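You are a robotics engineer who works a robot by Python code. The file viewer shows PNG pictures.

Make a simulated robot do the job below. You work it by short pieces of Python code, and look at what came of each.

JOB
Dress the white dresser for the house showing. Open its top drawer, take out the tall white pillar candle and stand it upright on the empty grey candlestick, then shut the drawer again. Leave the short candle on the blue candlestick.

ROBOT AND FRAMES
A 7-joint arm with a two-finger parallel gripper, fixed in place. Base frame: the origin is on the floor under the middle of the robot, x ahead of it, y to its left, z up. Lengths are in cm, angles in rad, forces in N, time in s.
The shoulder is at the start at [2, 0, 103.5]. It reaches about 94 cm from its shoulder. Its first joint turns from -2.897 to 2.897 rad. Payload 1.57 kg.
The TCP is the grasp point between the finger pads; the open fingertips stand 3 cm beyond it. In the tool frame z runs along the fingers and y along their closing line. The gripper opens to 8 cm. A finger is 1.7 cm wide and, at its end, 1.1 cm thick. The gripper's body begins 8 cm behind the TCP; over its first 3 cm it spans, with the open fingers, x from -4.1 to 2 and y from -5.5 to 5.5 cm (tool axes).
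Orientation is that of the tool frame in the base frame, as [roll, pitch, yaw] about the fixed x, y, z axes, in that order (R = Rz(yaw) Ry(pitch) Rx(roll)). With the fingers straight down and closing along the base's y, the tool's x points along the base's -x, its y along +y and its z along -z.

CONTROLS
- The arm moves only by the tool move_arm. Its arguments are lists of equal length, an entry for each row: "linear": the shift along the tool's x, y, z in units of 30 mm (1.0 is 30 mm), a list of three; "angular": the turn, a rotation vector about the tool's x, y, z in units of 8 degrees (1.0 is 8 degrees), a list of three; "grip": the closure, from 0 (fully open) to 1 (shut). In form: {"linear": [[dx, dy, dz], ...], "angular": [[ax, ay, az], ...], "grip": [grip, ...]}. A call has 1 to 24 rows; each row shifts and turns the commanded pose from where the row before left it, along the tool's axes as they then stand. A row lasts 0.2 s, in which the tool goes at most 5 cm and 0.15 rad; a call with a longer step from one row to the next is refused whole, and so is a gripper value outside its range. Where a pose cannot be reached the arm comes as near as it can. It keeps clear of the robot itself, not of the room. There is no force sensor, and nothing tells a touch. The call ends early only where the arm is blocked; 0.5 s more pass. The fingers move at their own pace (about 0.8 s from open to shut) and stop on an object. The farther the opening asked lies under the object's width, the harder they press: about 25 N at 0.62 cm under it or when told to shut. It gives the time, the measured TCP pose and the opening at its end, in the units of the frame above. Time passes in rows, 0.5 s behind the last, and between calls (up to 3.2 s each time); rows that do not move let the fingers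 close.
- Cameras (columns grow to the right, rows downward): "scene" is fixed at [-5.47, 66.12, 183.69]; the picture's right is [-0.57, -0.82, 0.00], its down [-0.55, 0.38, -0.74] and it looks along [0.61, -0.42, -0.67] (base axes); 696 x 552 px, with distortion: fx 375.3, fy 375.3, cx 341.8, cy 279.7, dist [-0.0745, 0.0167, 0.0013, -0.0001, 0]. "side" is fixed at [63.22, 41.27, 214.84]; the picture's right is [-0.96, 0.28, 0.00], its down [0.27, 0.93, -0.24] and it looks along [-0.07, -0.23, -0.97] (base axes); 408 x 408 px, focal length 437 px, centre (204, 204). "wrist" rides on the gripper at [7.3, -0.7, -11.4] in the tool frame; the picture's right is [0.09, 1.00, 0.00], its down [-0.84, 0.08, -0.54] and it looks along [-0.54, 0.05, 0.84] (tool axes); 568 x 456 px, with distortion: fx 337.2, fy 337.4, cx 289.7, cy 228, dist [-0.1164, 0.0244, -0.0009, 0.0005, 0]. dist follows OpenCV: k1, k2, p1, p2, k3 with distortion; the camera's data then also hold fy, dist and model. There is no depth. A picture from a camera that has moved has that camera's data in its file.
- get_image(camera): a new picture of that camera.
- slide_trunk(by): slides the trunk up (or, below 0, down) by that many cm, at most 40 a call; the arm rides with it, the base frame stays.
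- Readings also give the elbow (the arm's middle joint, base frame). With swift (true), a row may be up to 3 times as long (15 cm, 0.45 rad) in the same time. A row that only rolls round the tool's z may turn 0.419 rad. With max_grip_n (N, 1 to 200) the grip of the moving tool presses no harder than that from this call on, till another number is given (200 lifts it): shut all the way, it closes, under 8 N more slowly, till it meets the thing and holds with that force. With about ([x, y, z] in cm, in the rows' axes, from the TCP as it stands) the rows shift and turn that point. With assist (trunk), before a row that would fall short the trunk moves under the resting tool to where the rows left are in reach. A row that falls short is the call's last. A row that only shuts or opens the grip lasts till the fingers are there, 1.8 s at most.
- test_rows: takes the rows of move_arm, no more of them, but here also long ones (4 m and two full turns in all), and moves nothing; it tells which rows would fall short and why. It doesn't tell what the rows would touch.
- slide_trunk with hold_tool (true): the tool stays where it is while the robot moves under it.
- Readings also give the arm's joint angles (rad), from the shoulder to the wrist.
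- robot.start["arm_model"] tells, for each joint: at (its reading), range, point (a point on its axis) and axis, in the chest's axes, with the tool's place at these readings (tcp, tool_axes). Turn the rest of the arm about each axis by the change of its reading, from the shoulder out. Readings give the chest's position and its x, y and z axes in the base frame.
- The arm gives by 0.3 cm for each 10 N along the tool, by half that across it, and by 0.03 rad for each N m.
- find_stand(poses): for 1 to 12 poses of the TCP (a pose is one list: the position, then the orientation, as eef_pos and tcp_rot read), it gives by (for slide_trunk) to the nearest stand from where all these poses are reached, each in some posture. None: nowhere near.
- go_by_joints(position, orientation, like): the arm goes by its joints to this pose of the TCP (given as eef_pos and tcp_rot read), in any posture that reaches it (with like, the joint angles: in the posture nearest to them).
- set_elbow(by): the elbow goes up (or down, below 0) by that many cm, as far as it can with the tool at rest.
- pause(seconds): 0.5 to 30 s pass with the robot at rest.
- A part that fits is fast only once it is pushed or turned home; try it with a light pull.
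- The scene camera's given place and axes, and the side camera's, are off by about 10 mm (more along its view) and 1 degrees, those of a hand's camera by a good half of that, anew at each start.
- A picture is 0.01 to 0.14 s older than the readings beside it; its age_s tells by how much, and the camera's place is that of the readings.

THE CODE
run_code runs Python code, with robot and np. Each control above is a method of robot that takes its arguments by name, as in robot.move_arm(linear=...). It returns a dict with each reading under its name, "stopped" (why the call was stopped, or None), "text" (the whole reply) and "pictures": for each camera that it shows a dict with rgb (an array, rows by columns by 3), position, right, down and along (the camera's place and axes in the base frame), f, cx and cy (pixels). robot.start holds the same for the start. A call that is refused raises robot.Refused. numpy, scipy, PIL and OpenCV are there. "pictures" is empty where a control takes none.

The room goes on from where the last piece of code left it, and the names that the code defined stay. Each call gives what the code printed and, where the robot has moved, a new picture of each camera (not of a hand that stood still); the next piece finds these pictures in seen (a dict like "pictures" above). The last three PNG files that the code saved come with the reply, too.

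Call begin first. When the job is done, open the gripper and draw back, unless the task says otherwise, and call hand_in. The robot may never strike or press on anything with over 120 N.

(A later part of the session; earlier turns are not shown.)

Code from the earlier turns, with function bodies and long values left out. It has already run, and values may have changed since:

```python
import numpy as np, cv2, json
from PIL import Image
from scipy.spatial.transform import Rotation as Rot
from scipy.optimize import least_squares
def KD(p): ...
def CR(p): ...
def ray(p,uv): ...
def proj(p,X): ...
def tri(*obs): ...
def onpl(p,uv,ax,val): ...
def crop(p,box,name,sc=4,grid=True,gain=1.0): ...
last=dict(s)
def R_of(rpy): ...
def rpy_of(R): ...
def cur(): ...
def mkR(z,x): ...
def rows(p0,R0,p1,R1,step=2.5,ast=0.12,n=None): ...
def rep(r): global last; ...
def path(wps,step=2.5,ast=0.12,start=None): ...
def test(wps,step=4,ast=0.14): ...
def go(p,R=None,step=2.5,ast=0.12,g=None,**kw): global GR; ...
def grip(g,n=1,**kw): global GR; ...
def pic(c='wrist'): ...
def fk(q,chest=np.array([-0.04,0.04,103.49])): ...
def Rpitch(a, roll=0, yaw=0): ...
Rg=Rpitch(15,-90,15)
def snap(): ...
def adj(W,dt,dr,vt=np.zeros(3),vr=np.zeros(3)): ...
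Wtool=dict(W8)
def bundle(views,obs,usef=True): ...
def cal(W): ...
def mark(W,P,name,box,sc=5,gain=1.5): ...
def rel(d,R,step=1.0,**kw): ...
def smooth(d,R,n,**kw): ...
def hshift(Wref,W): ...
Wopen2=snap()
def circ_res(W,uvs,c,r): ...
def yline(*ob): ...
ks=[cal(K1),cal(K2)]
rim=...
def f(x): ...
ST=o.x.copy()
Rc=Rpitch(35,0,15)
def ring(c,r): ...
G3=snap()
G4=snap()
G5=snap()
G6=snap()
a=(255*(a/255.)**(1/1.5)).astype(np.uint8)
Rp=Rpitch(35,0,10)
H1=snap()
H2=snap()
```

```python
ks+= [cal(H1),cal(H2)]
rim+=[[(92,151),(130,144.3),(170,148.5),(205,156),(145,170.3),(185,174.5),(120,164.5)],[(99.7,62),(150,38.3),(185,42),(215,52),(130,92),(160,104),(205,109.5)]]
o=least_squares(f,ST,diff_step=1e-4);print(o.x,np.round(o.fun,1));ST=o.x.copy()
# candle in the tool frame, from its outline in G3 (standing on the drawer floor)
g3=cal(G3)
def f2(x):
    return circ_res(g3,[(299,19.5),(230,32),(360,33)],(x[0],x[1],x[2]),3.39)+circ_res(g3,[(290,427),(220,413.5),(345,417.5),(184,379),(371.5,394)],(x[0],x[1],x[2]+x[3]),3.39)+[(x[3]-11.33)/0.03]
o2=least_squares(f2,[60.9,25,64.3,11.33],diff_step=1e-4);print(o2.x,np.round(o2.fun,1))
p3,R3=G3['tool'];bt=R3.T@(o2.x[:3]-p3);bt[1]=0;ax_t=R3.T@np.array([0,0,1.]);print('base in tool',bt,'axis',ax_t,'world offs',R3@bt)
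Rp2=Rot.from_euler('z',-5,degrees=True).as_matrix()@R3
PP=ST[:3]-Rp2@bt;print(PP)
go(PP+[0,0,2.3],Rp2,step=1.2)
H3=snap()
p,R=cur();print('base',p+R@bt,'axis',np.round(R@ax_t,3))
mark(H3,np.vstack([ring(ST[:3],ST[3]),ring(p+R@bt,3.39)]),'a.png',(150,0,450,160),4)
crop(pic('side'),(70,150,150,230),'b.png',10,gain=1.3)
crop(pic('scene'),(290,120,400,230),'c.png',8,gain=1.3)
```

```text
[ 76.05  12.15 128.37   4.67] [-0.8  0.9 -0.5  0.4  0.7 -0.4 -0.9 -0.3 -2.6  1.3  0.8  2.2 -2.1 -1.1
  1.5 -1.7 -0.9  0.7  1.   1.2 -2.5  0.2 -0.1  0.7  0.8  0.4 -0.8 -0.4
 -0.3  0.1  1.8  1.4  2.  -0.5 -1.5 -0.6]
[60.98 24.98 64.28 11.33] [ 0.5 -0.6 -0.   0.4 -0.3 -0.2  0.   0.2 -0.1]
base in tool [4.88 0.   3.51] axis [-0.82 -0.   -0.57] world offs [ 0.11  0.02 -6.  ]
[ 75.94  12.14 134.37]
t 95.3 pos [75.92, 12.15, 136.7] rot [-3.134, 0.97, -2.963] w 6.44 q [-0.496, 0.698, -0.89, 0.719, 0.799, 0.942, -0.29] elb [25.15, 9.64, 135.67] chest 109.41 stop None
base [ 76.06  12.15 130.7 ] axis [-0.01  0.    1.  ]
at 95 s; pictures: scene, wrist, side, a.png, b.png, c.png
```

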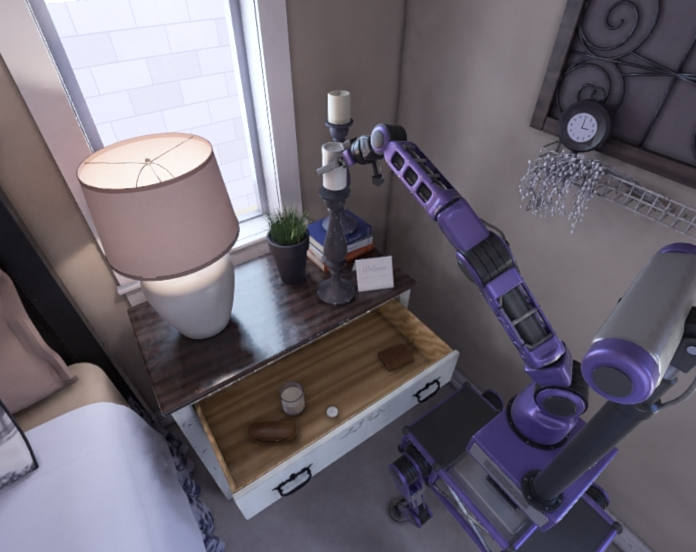

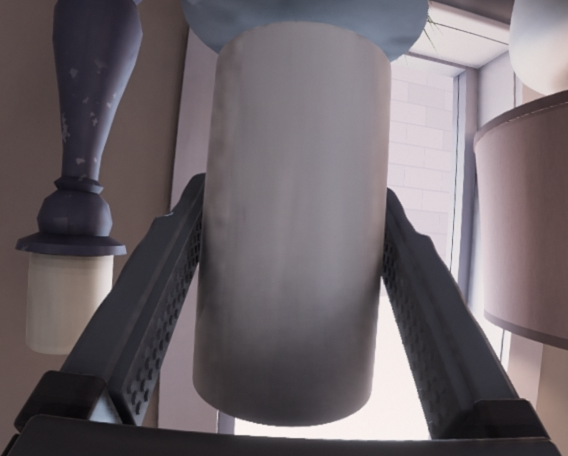

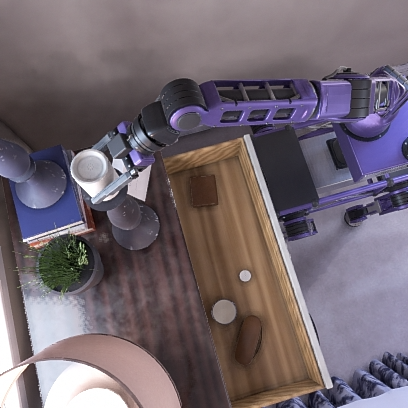

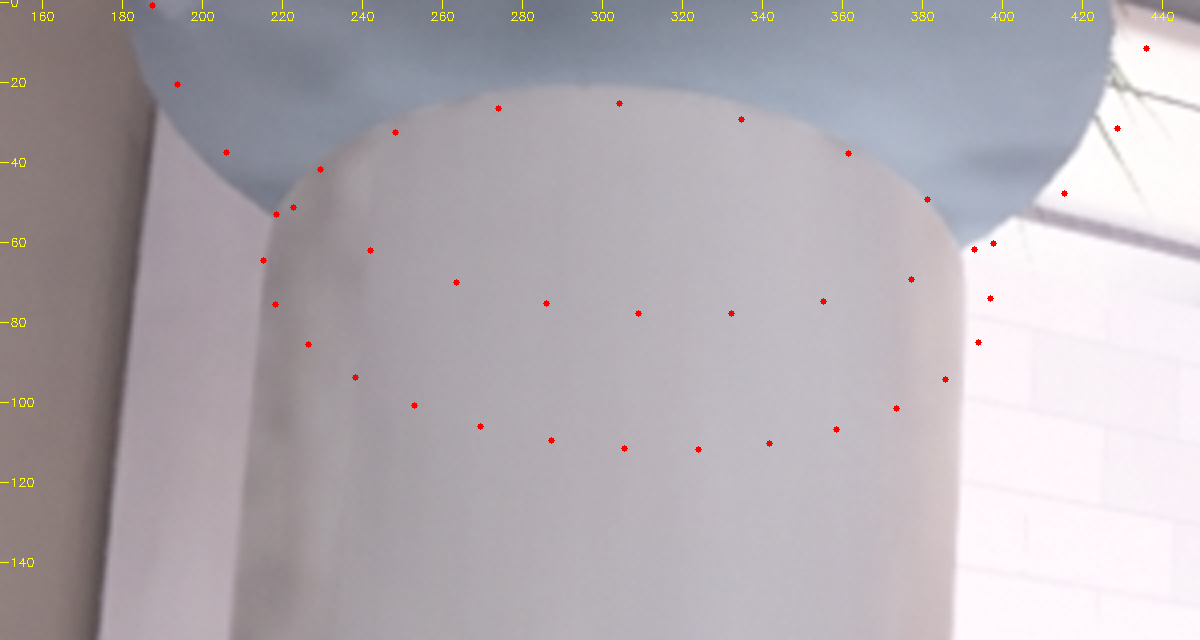

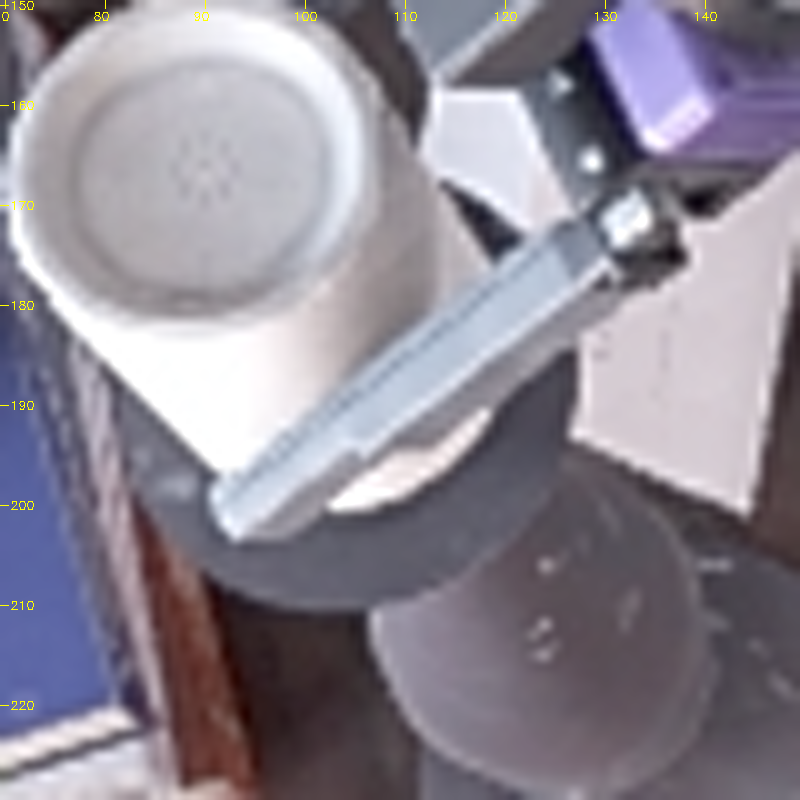

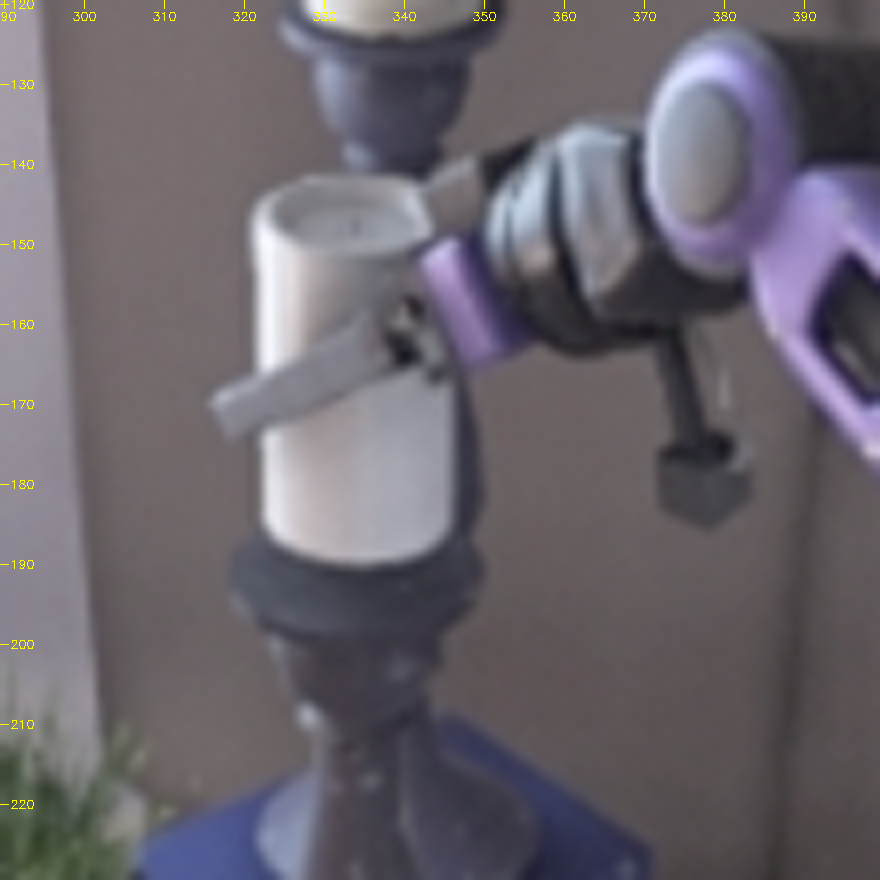

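```python
smooth((0,-0.1,-1.5),Rp2,5)
r=robot.pause(seconds=0.5);rep(r)
H4=snap()
p,R=cur();print('base',p+R@bt,'axis',np.round(R@ax_t*100,2), 'cam chk',R.T@(H4['position']-p), R3.T@(G3['position']-p3))
mark(H4,np.vstack([ring(ST[:3],ST[3]),ring(p+R@bt,3.39)]),'a.png',(150,0,450,160),4)
```

```text
t 96.6 pos [75.93, 11.95, 135.03] rot [-3.134, 0.97, -2.963] w 6.44 q [-0.532, 0.675, -0.883, 0.815, 0.796, 0.881, -0.328] elb [24.34, 9.74, 136.29] chest 109.41 stop None
t 97.1 pos [75.8, 11.8, 135.06] rot [-3.134, 0.97, -2.963] w 6.44 q [-0.531, 0.675, -0.881, 0.815, 0.796, 0.883, -0.33] elb [24.49, 9.52, 136.05] chest 109.41 stop None
base [ 75.94  11.8  129.06] axis [ -0.45   0.26 100.  ] cam chk [  7.37  -0.58 -11.39] [  7.29  -0.67 -11.43]
at 97 s; pictures: scene, wrist, side, a.png
```

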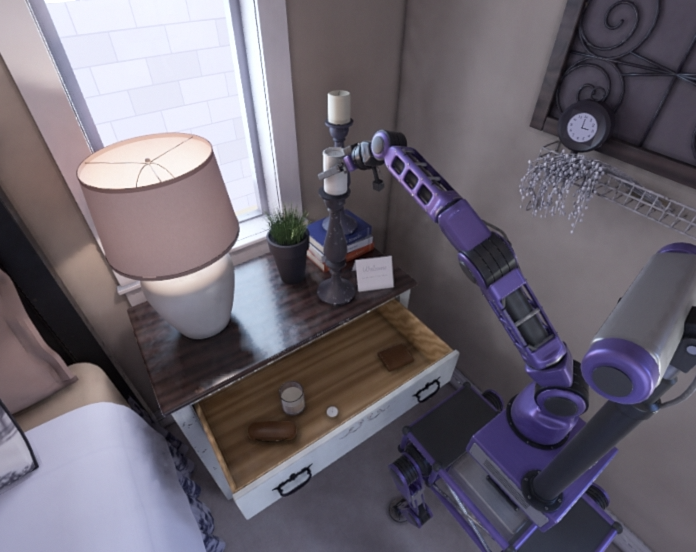

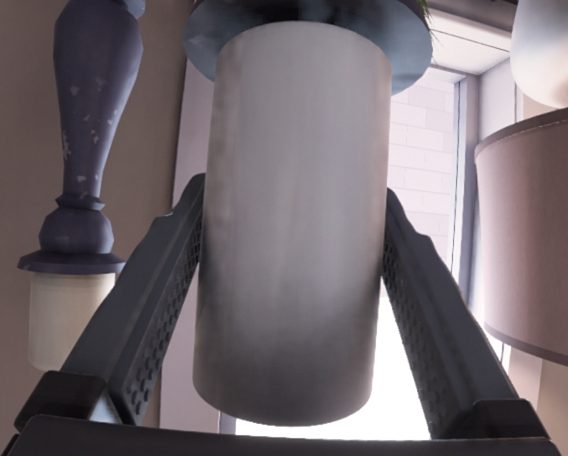

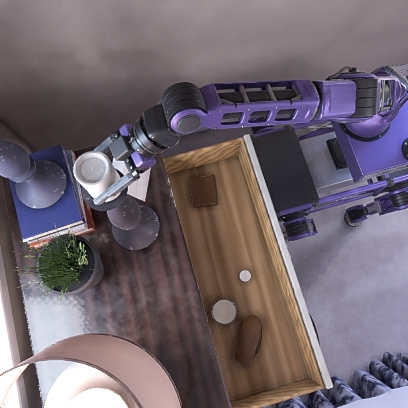

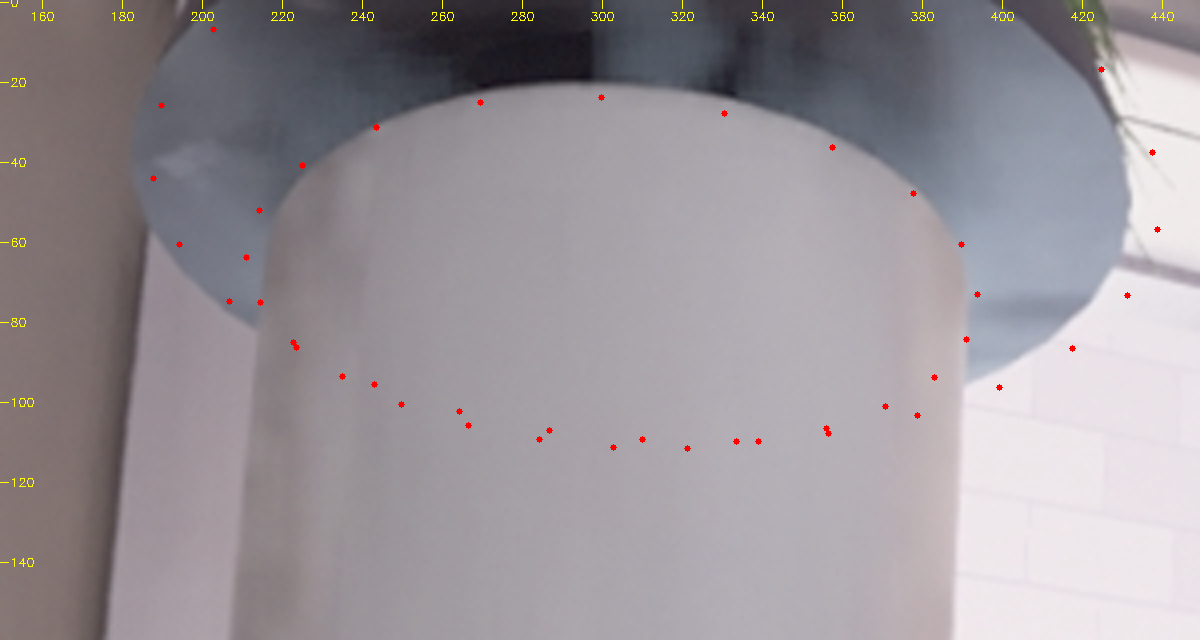

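```python
h4=cal(H4)
dp=[(182.3,35),(199,0),(187,58),(200,73),(213,82),(432,49),(405,0),(425,25),(422,75),(392,95)]
for rr in (4.6,4.67,4.74):
    o=least_squares(lambda x:circ_res(h4,dp,x,rr),ST[:3],diff_step=1e-4);print(rr,'disc',o.x,np.round(o.fun,1))
cb=CR(g3)@(o2.x[:3]-g3['position'])
print('candle foot',h4['position']+CR(h4).T@cb + Rp2[:,1]*0.16)
```

```text
4.6 disc [ 75.9   11.86 128.39] [ 1.7  0.  -0.8 -1.  -0.6  0.9 -2.   1.  -0.2  0. ]
4.67 disc [ 76.08  11.9  128.29] [ 1.7  0.  -0.8 -1.  -0.6  0.9 -2.1  0.9 -0.2  0.1]
4.74 disc [ 76.26  11.94 128.19] [ 1.7  0.1 -0.8 -1.  -0.6  0.9 -2.   1.  -0.1  0.1]
candle foot [ 75.89  11.91 128.93]
at 97 s; pictures: none, as the robot has not moved
```

```python
def edgev(W,u,v0,v1):
    g=cv2.GaussianBlur(W['rgb'].astype(float).sum(2),(0,0),1.0)[:,u-1:u+2].mean(1);d=np.abs(np.diff(g[v0:v1]));i=np.argmax(d[1:-1])+1
    return round(v0+i+0.5*(d[i-1]-d[i+1])/(d[i-1]-2*d[i]+d[i+1]),1)
def meas(W): return edgev(W,205,60,115),edgev(W,400,75,125),edgev(W,300,10,35),edgev(W,285,415,433)
print(meas(H4))
Hs=[]
for dz in (0.3,0.15,0.15,0.15):
    smooth((0.02,0,-dz),Rp2,2);W=snap();Hs.append(W);print('   ',meas(W))
crop(W,(150,0,450,160),'a.png',4,gain=1.4)
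crop(pic('scene'),(290,120,400,230),'c.png',8,gain=1.3)
```

```text
(np.float64(76.3), np.float64(91.0), np.float64(20.2), np.float64(425.5))
t 97.7 pos [75.99, 11.89, 134.68] rot [-3.134, 0.97, -2.964] w 6.44 q [-0.536, 0.672, -0.88, 0.831, 0.796, 0.871, -0.335] elb [24.24, 10.18, 136.22] chest 109.41 stop None
    (np.float64(84.2), np.float64(96.8), np.float64(20.3), np.float64(425.5))
t 98.7 pos [75.87, 11.93, 134.71] rot [-3.134, 0.97, -2.963] w 6.44 q [-0.553, 0.682, -0.925, 0.838, 0.838, 0.88, -0.351] elb [24.11, 10.49, 135.98] chest 109.42 stop None
    (np.float64(86.0), np.float64(99.0), np.float64(20.3), np.float64(425.5))
t 99.3 pos [76.04, 11.88, 134.48] rot [-3.134, 0.97, -2.963] w 6.44 q [-0.553, 0.684, -0.925, 0.84, 0.838, 0.876, -0.353] elb [24.11, 10.49, 135.98] chest 109.42 stop None
    (np.float64(89.2), np.float64(102.0), np.float64(20.2), np.float64(425.5))
t 100.1 pos [75.98, 11.86, 134.24] rot [-3.138, 0.97, -2.966] w 6.44 q [-0.553, 0.684, -0.922, 0.843, 0.84, 0.873, -0.353] elb [24.11, 10.49, 135.98] chest 109.43 stop None
    (np.float64(91.0), np.float64(103.3), np.float64(20.2), np.float64(425.5))
at 100 s; pictures: scene, wrist, side, a.png, c.png
```

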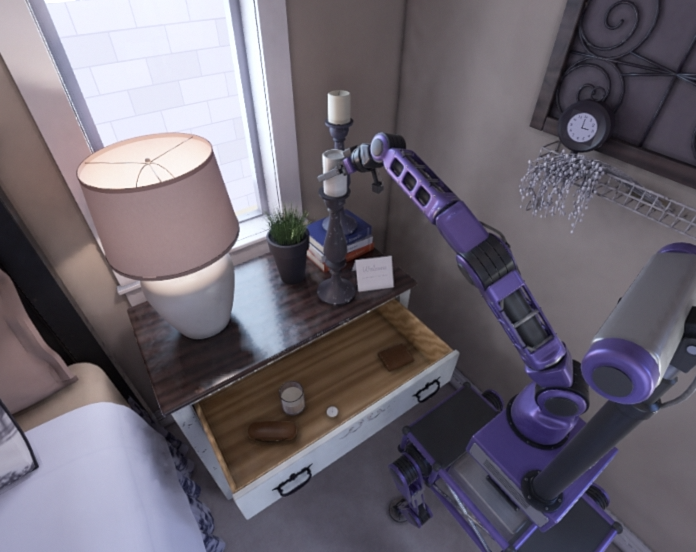

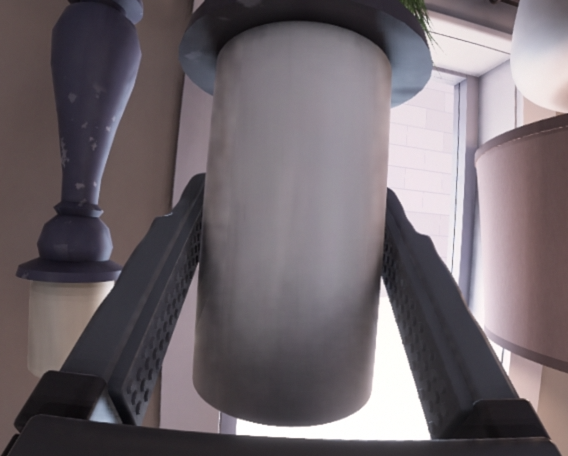

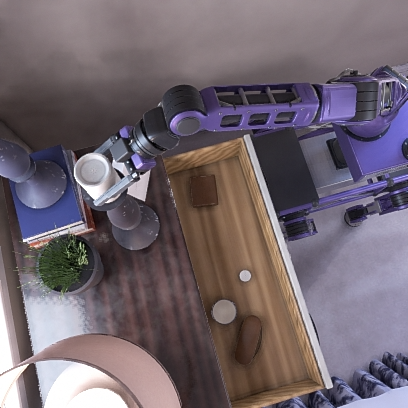

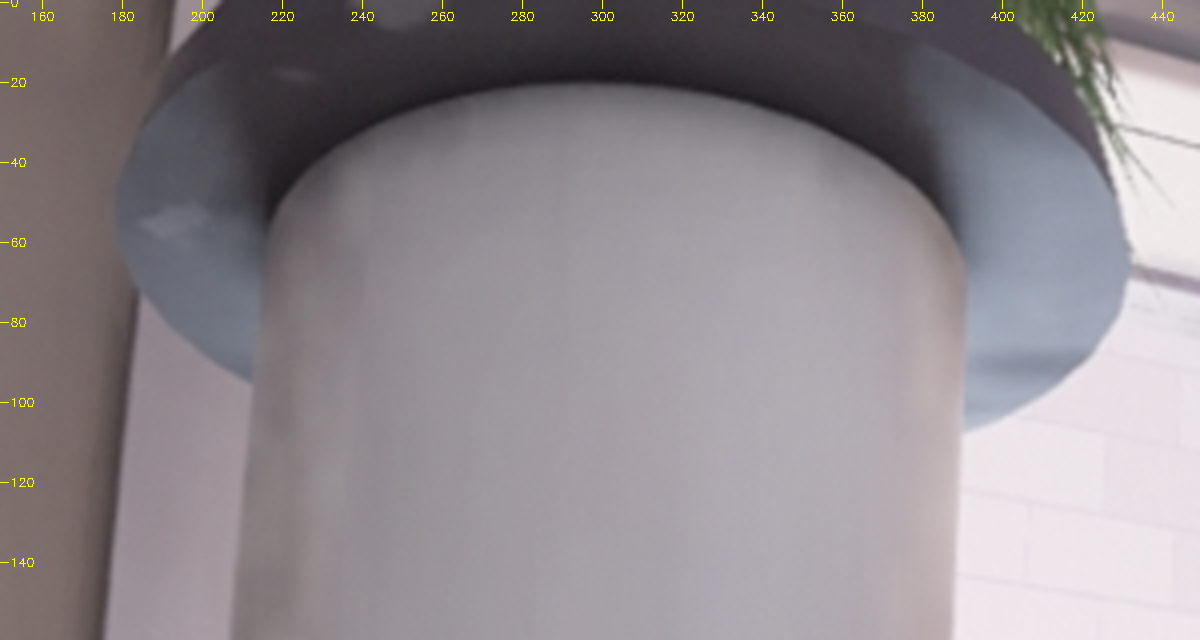

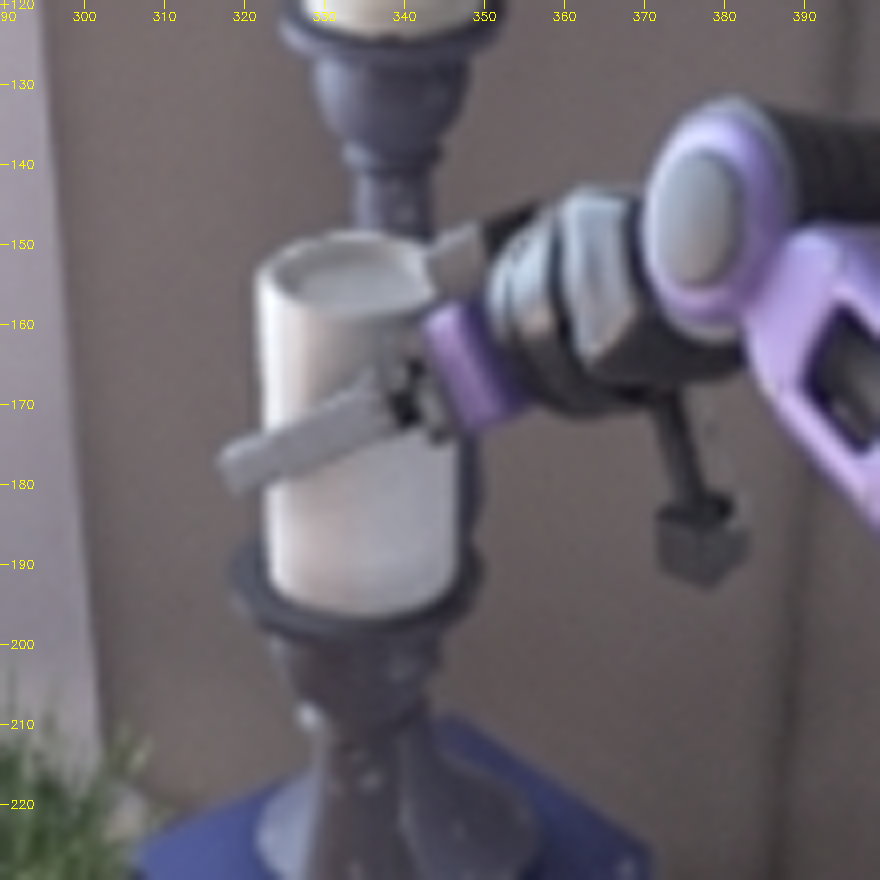

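```python
smooth((0,0,-0.13),Rp2,2);W=snap();Hs.append(W);print('   ',meas(W))
```

```text
t 100.5 pos [75.98, 11.86, 134.24] rot [-3.138, 0.97, -2.966] w 6.44 q [-0.553, 0.684, -0.922, 0.841, 0.84, 0.874, -0.353] elb [24.11, 10.49, 135.98] chest 109.43 stop None
    (np.float64(91.2), np.float64(103.4), np.float64(20.2), np.float64(425.5))
at 101 s; pictures: scene, wrist, side
```

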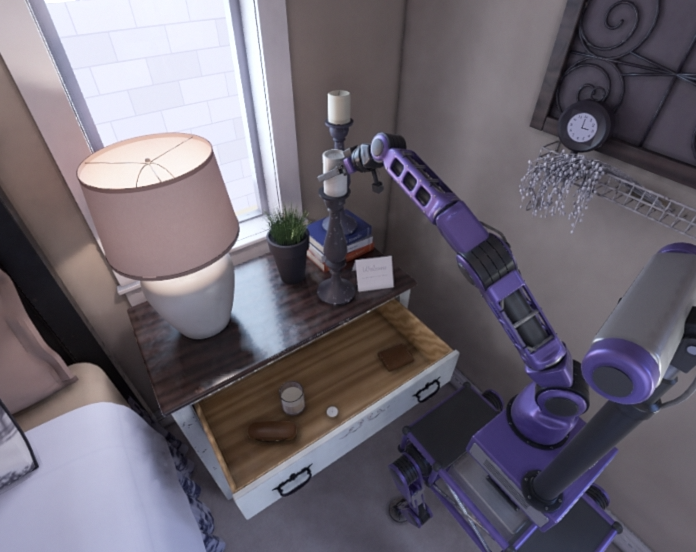

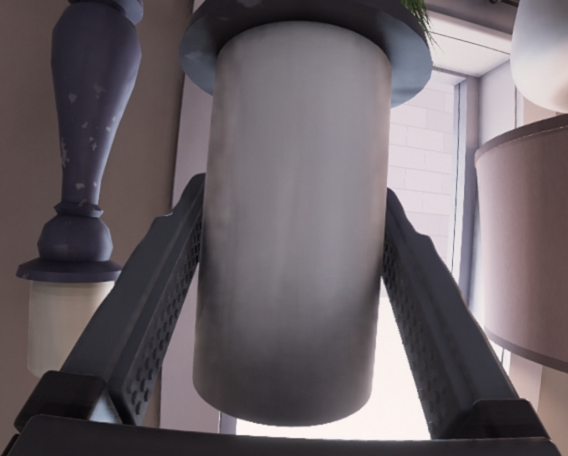

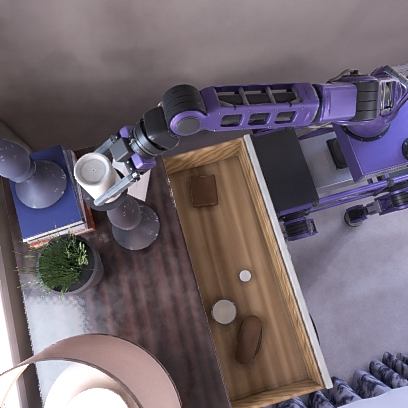

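```python
grip(0.1)
grip(0.0,2)
H5=snap()
crop(H5,(150,0,450,456),'a.png',2,gain=1.4)
T=cal(Wtool);print(proj(T,[(0,-3.4,0),(0,0,0),(0,3.4,0)]))
```

```text
t 101.1 pos [75.99, 11.87, 134.2] rot [-3.14, 0.967, -2.968] w 7.23 q [-0.555, 0.684, -0.922, 0.848, 0.84, 0.869, -0.356] elb [24.11, 10.49, 135.98] chest 109.42 stop None
t 101.9 pos [76.0, 11.87, 134.19] rot [-3.14, 0.967, -2.968] w 8.0 q [-0.555, 0.684, -0.922, 0.85, 0.84, 0.869, -0.356] elb [24.11, 10.49, 135.98] chest 109.42 stop None
[[199.1  227.61]
 [292.35 234.33]
 [383.7  240.75]]
at 102 s; pictures: scene, wrist, side, a.png
```

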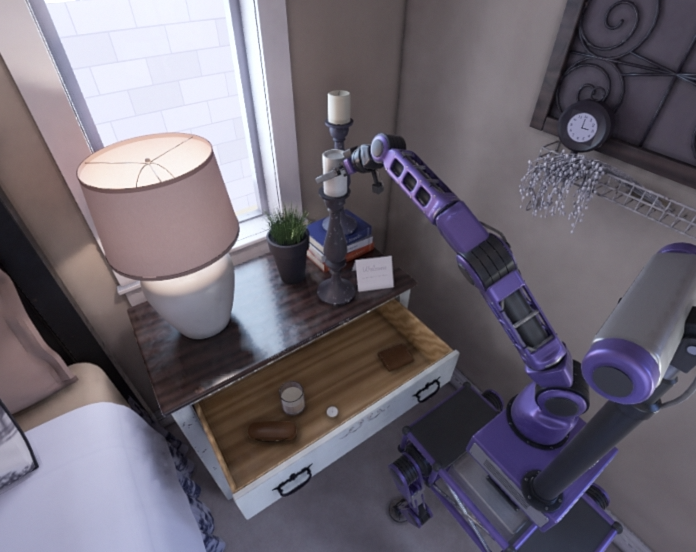

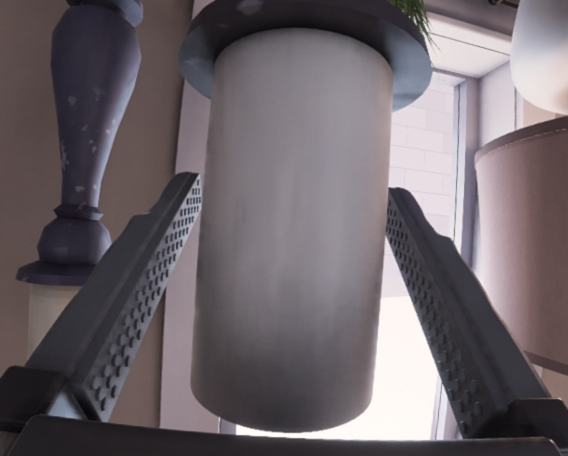

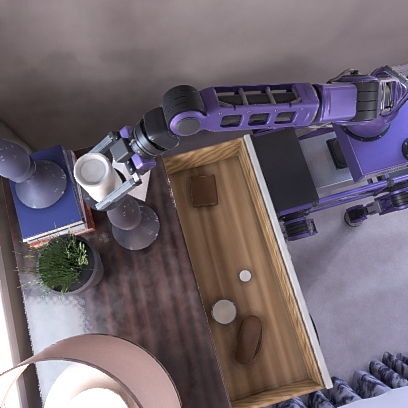

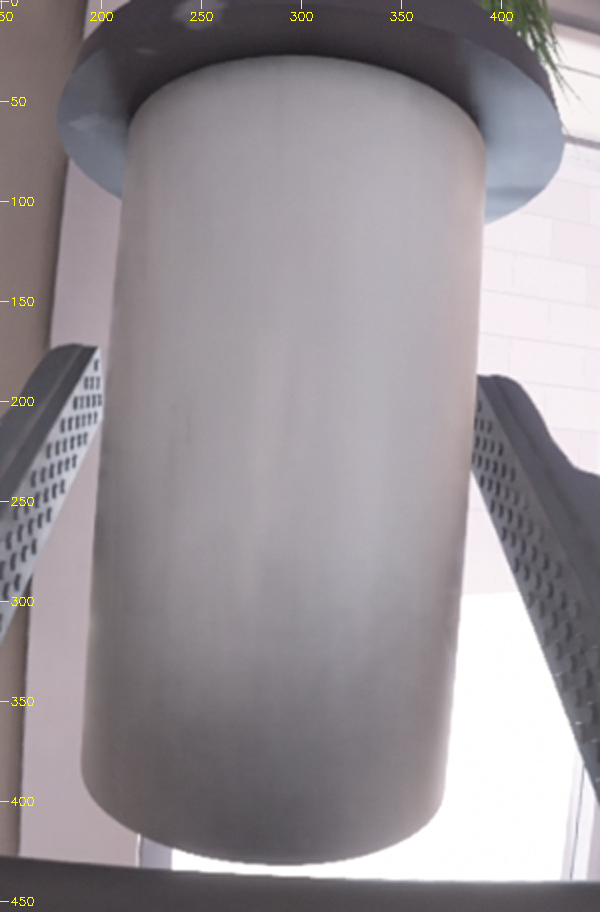

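```python
p,R=cur()
hd=R[:,2].copy();hd[2]=0;hd/=np.linalg.norm(hd)
smooth(-8*hd+[0,0,1.5],R,12)
smooth(-10*hd,R,8)
H6=snap()
crop(pic('scene'),(290,80,400,310),'a.png',5,gain=1.3)
crop(pic('side'),(60,140,170,260),'b.png',8,gain=1.3)
```

```text
t 104.7 pos [68.08, 10.55, 135.77] rot [-3.138, 0.97, -2.969] w 8.0 q [-0.815, 0.415, -0.998, 1.232, 0.682, 0.745, -0.41] elb [15.08, 9.95, 141.66] chest 109.42 stop None
t 107.3 pos [58.16, 8.76, 135.63] rot [-3.138, 0.97, -2.969] w 8.0 q [-1.552, 0.372, -1.782, 1.6, 0.85, 0.749, -0.606] elb [5.61, 12.21, 143.46] chest 109.57 stop None
at 107 s; pictures: scene, wrist, side, a.png, b.png
```

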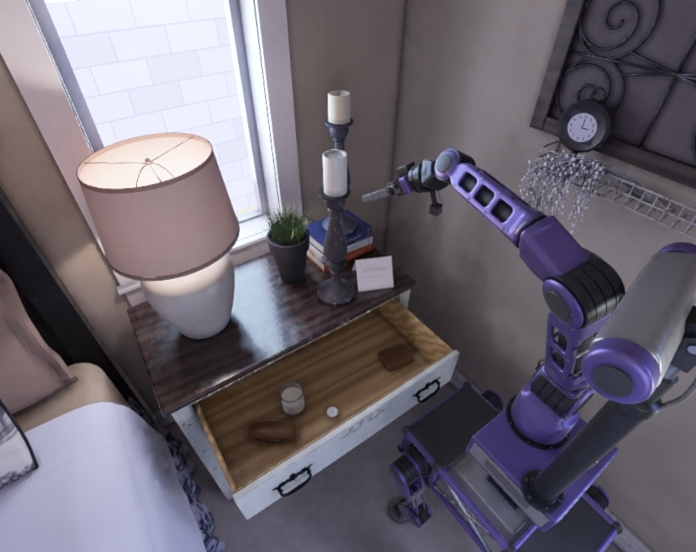

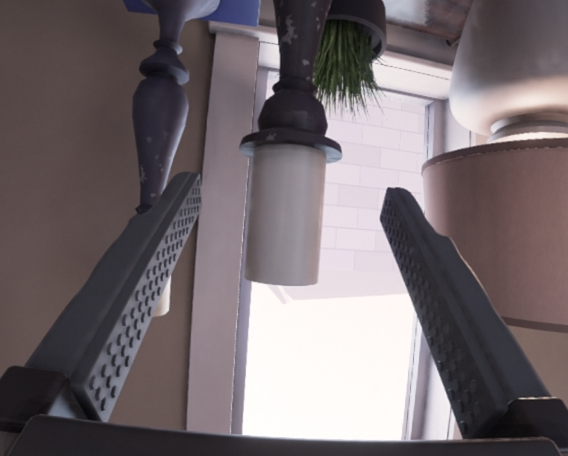

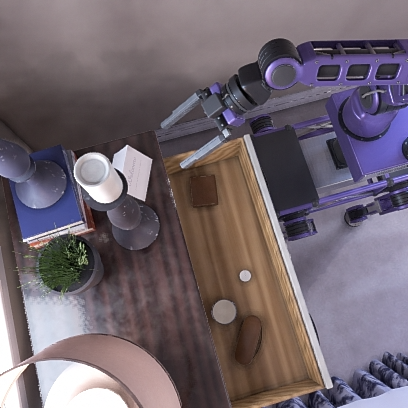

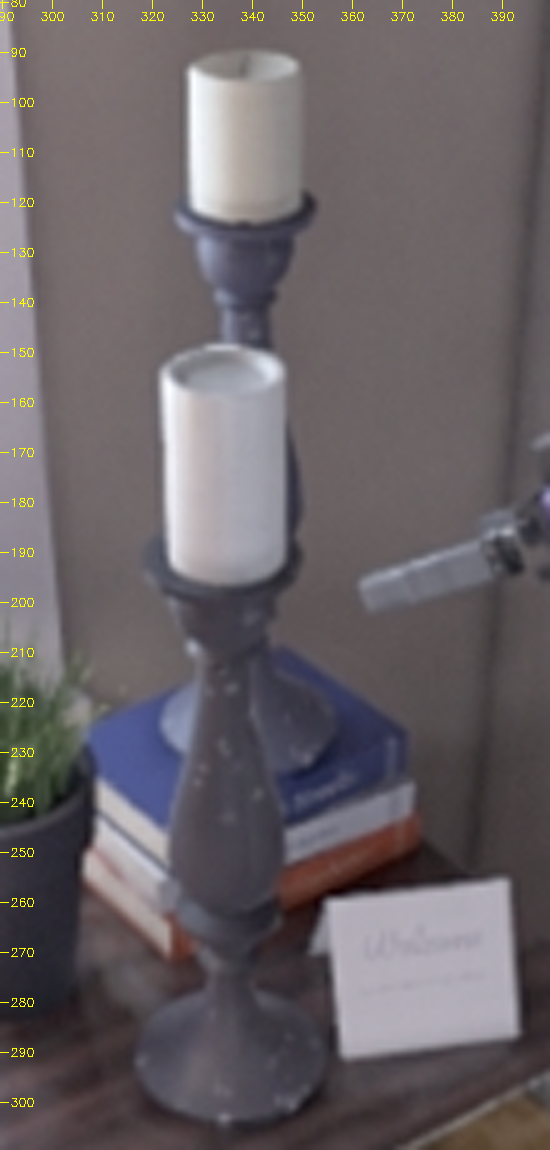

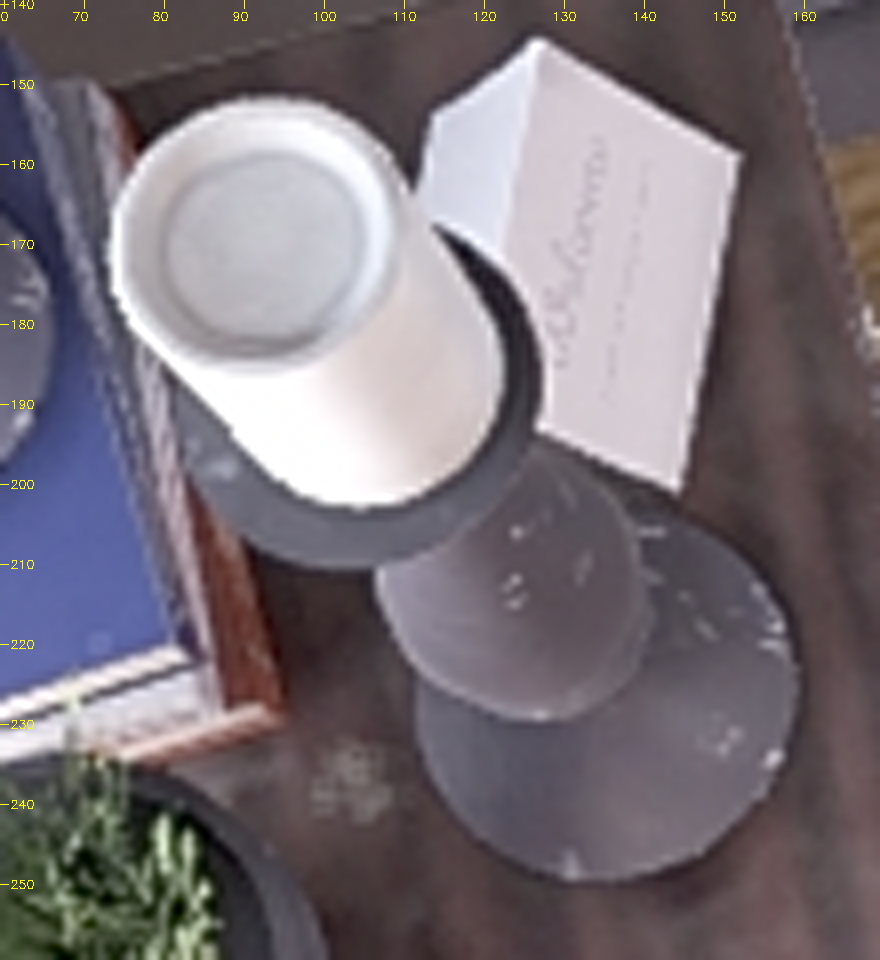

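```python
go((50,22,122),Rpitch(55,0,15),step=3)
r=robot.slide_trunk(by=-6.3);rep(r)
test([((32,42,100),Rpitch(55,-30,20)),((24,53,92),Rg),((24.5,54.0,70.8),Rg)])
go((32,42,100),Rpitch(55,-30,20),step=3)
go((24,53,92),Rg,step=3)
```

```text
t 109.1 pos [49.99, 22.3, 121.91] rot [3.136, 0.611, -2.886] w 8.0 q [-1.726, 0.609, -1.752, 1.765, 0.853, 0.951, -0.449] elb [2.57, 20.36, 139.12] chest 109.46 stop None
t 110.4 pos [49.82, 22.03, 115.66] rot [3.136, 0.611, -2.884] w 8.0 q [-1.723, 0.614, -1.754, 1.765, 0.862, 0.956, -0.456] elb [2.36, 20.45, 132.93] chest 103.31 stop None
8 rows: would fall short: row 4, 5, 6, 7, 8 (row 4: the arm would meet the robot's body; short by 2.8 cm and 0.209 rad; another posture of the arm reaches the last pose; with assist the robot looks for a place from which the rows are in reach)
t 114.3 pos [32.21, 42.14, 99.85] rot [-2.801, 0.513, -2.18] w 8.0 q [-1.829, 1.916, -2.318, 1.991, 1.834, 1.792, -0.77] elb [-4.28, 34.29, 93.27] chest 103.2 stop None
t 115.0 pos [30.81, 43.79, 98.64] rot [-2.61, 0.496, -1.997] w 8.0 q [-1.841, 2.058, -2.403, 1.995, 1.869, 1.768, -0.792] elb [-4.4, 32.34, 88.75] chest 103.17 stop None
at 115 s; pictures: scene, wrist, side
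```

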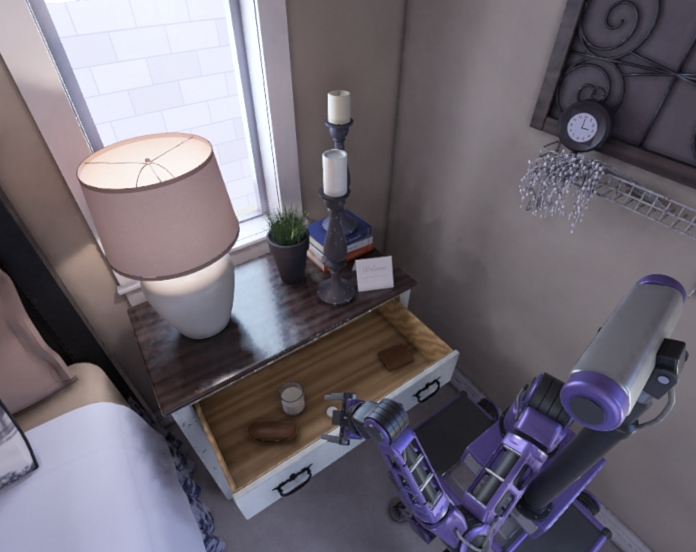

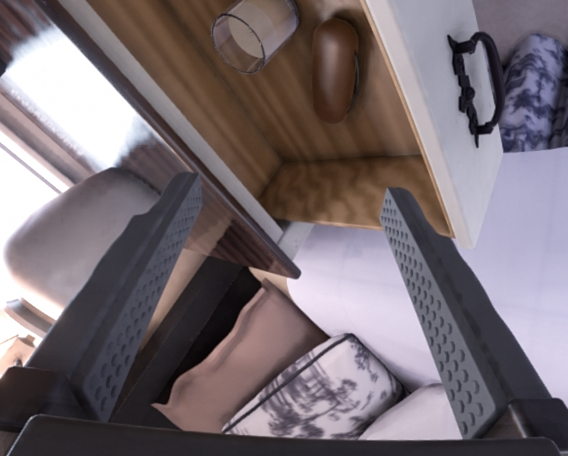

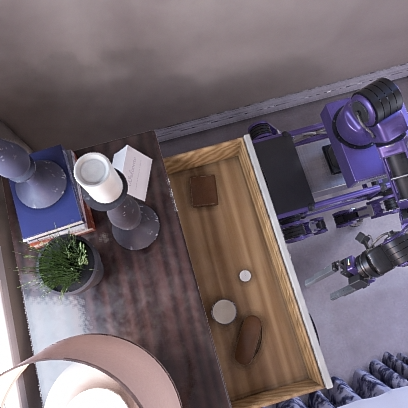

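```python
print(last['text'])
r=robot.set_elbow(by=40);rep(r);print(r['text'].splitlines()[0])
test([((24,53,92),Rg),((24.5,54.0,70.8),Rg),((29.8,55.4,69.5),Rg),((62,55.4,69.5),Rg)])
```

```text
t: 115.0
eef_pos: [30.81, 43.79, 98.64]
tcp_rot: [-2.61, 0.496, -1.997]
gripper_width: 8.0
joint angles: [-1.841, 2.058, -2.403, 1.995, 1.869, 1.768, -0.792]
elbow: [-4.4, 32.34, 88.75]
out of reach, approached as far as the arm can: row 2 (row 2: the arm would meet the robot's body; short by 0.7 cm and 0.052 rad)
joints allow a turn about the tool's z of: [0.0, -2.094]
trunk travel left (down, up): [-4.7, 6.8]
chest position: [-0.04, 0.04, 103.17]
chest axes: [[1.0, 0.0, -0.0001], [0.0, 1.0, 0.0001], [0.0001, -0.0001, 1.0]]
t 115.5 pos [30.82, 43.78, 98.63] rot [-2.611, 0.497, -1.999] w 8.0 q [-1.841, 2.056, -2.402, 1.995, 1.871, 1.768, -0.792] elb [-4.4, 32.34, 88.75] chest 103.17 stop None
t: 115.5
9 rows: would fall short: row 1, 2, 3, 4, 5, 6, 7, 8, 9 (row 1: the arm would meet the robot's body; short by 4.3 cm and 0.332 rad; another posture of the arm reaches the last pose; with assist the robot looks for a place from which the rows are in reach)
at 116 s; pictures: scene, wrist, side
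```

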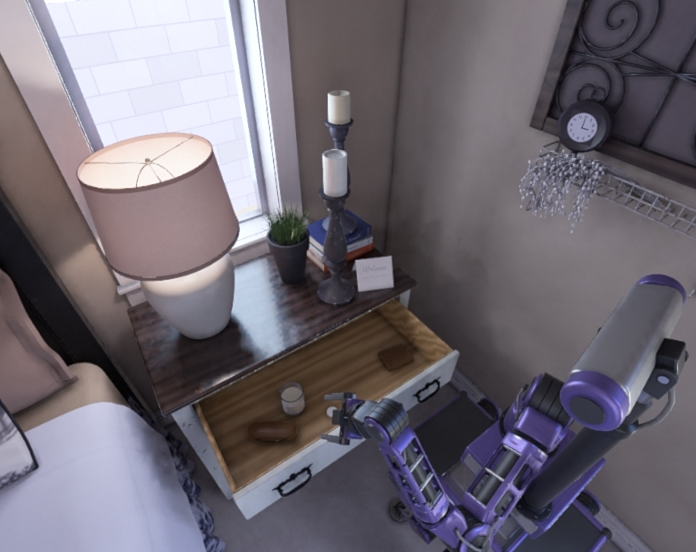

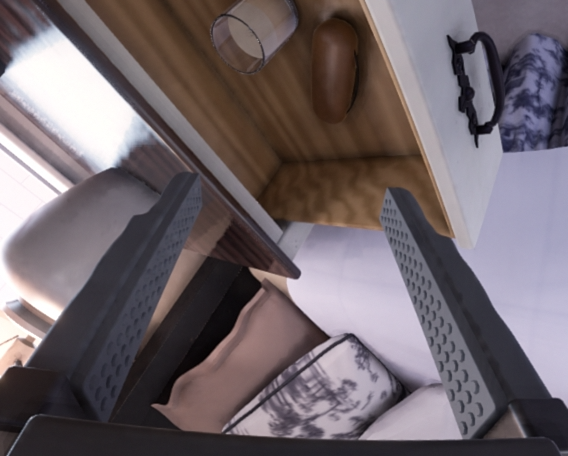

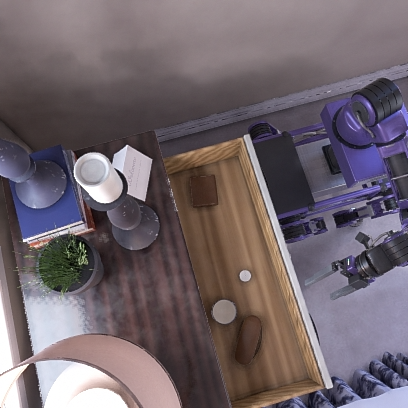

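```python
Rm=Rpitch(55,-12,17)
r=test([((32.2,42,100),Rpitch(55,-30,20)),((42,31,109),Rm)])
if 'every row' in r['text']:
    go((32.2,42,100),Rpitch(55,-30,20),step=2)
    go((42,31,109),Rm,step=2.5)
    r=robot.set_elbow(by=30);rep(r)
    test([((32,42,100),Rpitch(55,-30,20)),((24,53,92),Rg),((24.5,54.0,70.8),Rg),((29.8,55.4,69.5),Rg),((62,55.4,69.5),Rg)])
```

```text
3 rows: every row is in reach
t 116.3 pos [32.32, 41.97, 99.83] rot [-2.803, 0.519, -2.178] w 8.0 q [-1.827, 1.922, -2.318, 2.002, 1.845, 1.794, -0.777] elb [-4.04, 34.26, 93.18] chest 103.27 stop None
t 118.2 pos [42.01, 30.83, 109.07] rot [-3.002, 0.589, -2.594] w 8.0 q [-1.674, 1.445, -2.196, 1.929, 1.566, 1.606, -0.796] elb [1.14, 35.67, 108.77] chest 102.47 stop None
t 119.2 pos [42.01, 30.85, 109.07] rot [-3.003, 0.593, -2.592] w 8.0 q [-1.84, 1.173, -2.009, 1.929, 1.346, 1.283, -0.759] elb [-3.47, 32.29, 117.66] chest 102.46 stop None
11 rows: would fall short: row 3, 4, 5, 6, 7, 8, 9, 10, 11 (row 3: the arm would meet the robot's body; short by 2.4 cm and 0.192 rad; another posture of the arm reaches the last pose; with assist the robot looks for a place from which the rows are in reach)
at 119 s; pictures: scene, wrist, side
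```

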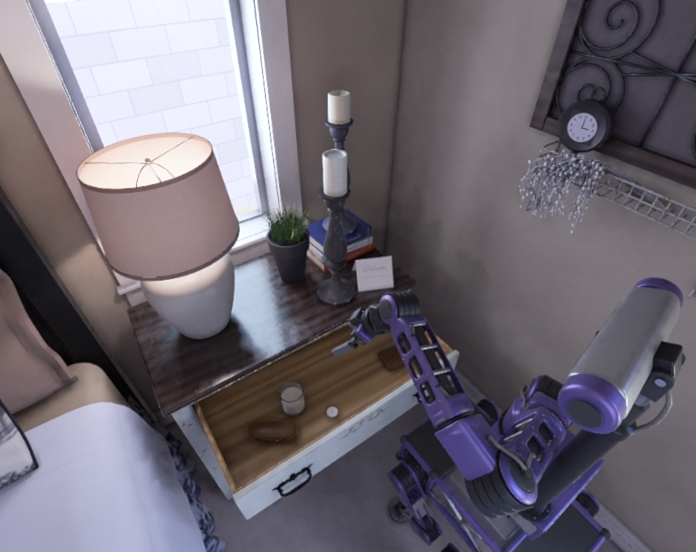

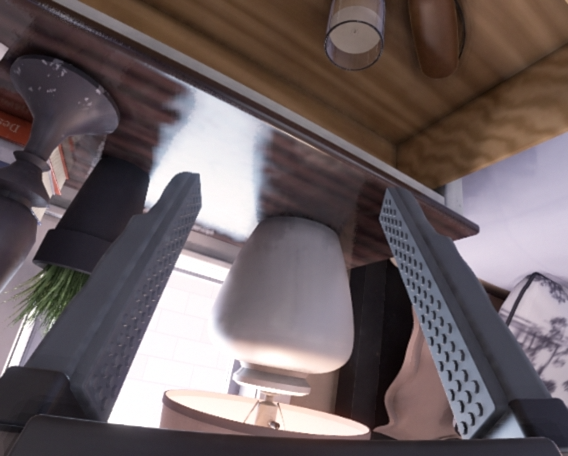

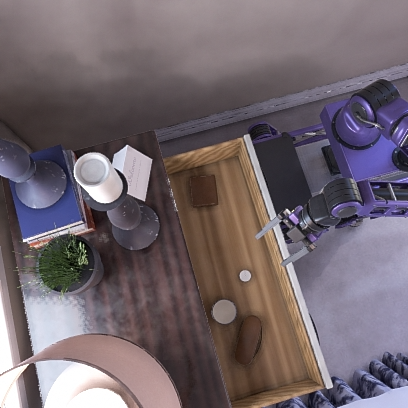

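```python
Rm2=Rpitch(75,0,5)
r=test([((49,14,108),Rm2)])
if 'every row' in r['text']:
    go((49,14,108),Rm2,step=2.5)
    r=robot.set_elbow(by=30);rep(r)
    test([((45,25,98),Rpitch(70,0,10)),((32,42,98),Rpitch(55,-30,20)),((24,53,92),Rg),((24.5,54.0,70.8),Rg),((29.8,55.4,69.5),Rg),((62,55.4,69.5),Rg)])
```

```text
2 rows: every row is in reach
t 121.2 pos [48.83, 14.14, 108.17] rot [-3.141, 0.263, -3.054] w 8.0 q [-1.347, 1.023, -1.866, 1.758, 1.126, 1.504, -0.623] elb [12.3, 28.84, 122.97] chest 103.15 stop None
t 123.7 pos [48.81, 14.16, 108.16] rot [-3.139, 0.265, -3.059] w 8.0 q [-0.894, 0.185, -0.649, 1.761, 0.073, 0.974, 0.154] elb [9.36, 5.77, 138.15] chest 103.25 stop None
13 rows: every row is in reach
at 124 s; pictures: scene, wrist, side
```

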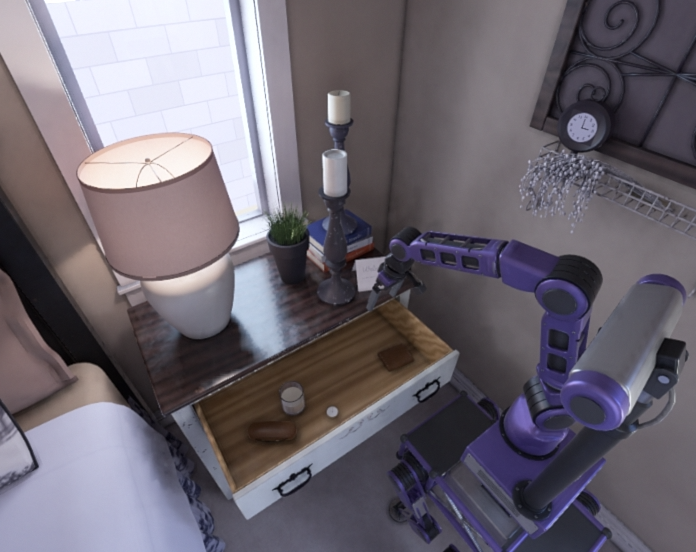

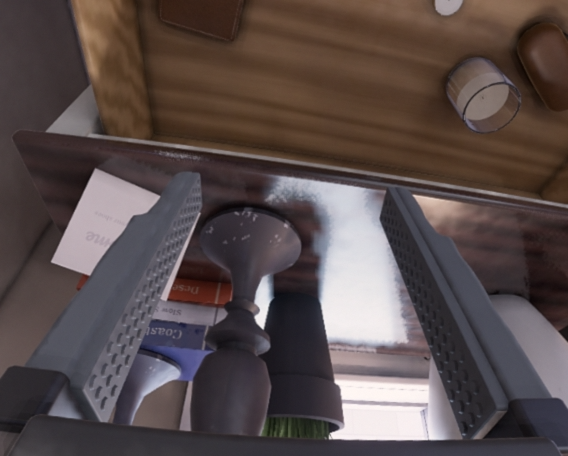

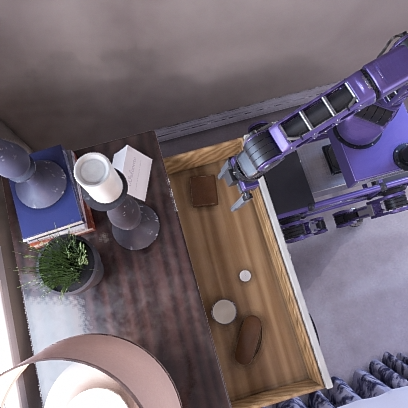

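```python
for p_,R_ in [((45,25,98),Rpitch(70,0,10)),((32,42,98),Rpitch(55,-30,20)),((24,53,92),Rg),((24.5,54.0,70.8),Rg)]:
    if 'every row' not in test([(p_,R_)])['text']: break
    r=go(p_,R_,step=2.5)
    if np.linalg.norm(np.array(r['eef_pos'])-p_)>1: print(r['text']);break
grip(0.71)
B1=snap()
crop(B1,(150,0,390,260),'a.png',4,gain=1.5)
crop(Wopen2,(150,0,390,260),'b.png',4,gain=1.5)
```

```text
2 rows: every row is in reach
t 125.5 pos [44.94, 24.86, 97.9] rot [-3.141, 0.349, -2.968] w 8.0 q [-1.058, 0.283, -0.545, 1.969, 0.031, 0.602, 0.356] elb [9.73, 10.69, 137.34] chest 103.25 stop None
2 rows: every row is in reach
t 128.2 pos [32.23, 42.03, 97.95] rot [-2.804, 0.52, -2.174] w 8.0 q [-1.375, 0.283, -0.288, 2.023, -0.738, 0.503, 0.834] elb [5.61, 12.74, 136.82] chest 103.23 stop None
3 rows: every row is in reach
t 130.7 pos [23.89, 53.01, 92.23] rot [-1.83, -0.001, -1.307] w 8.0 q [-1.819, 0.789, -0.332, 1.881, -1.559, 1.019, 1.063] elb [-3.69, 27.43, 126.38] chest 103.26 stop None
2 rows: every row is in reach
t 132.8 pos [24.29, 53.8, 70.66] rot [-1.834, 0.0, -1.314] w 8.0 q [-1.759, 1.332, -0.271, 1.573, -1.576, 1.028, 1.326] elb [-3.89, 35.43, 108.58] chest 103.27 stop None
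t 133.5 pos [24.19, 53.97, 70.71] rot [-1.834, 0.001, -1.31] w 2.27 q [-1.759, 1.33, -0.271, 1.574, -1.576, 1.028, 1.326] elb [-3.76, 35.4, 108.5] chest 103.27 stop None
at 134 s; pictures: scene, wrist, side, a.png, b.png
```

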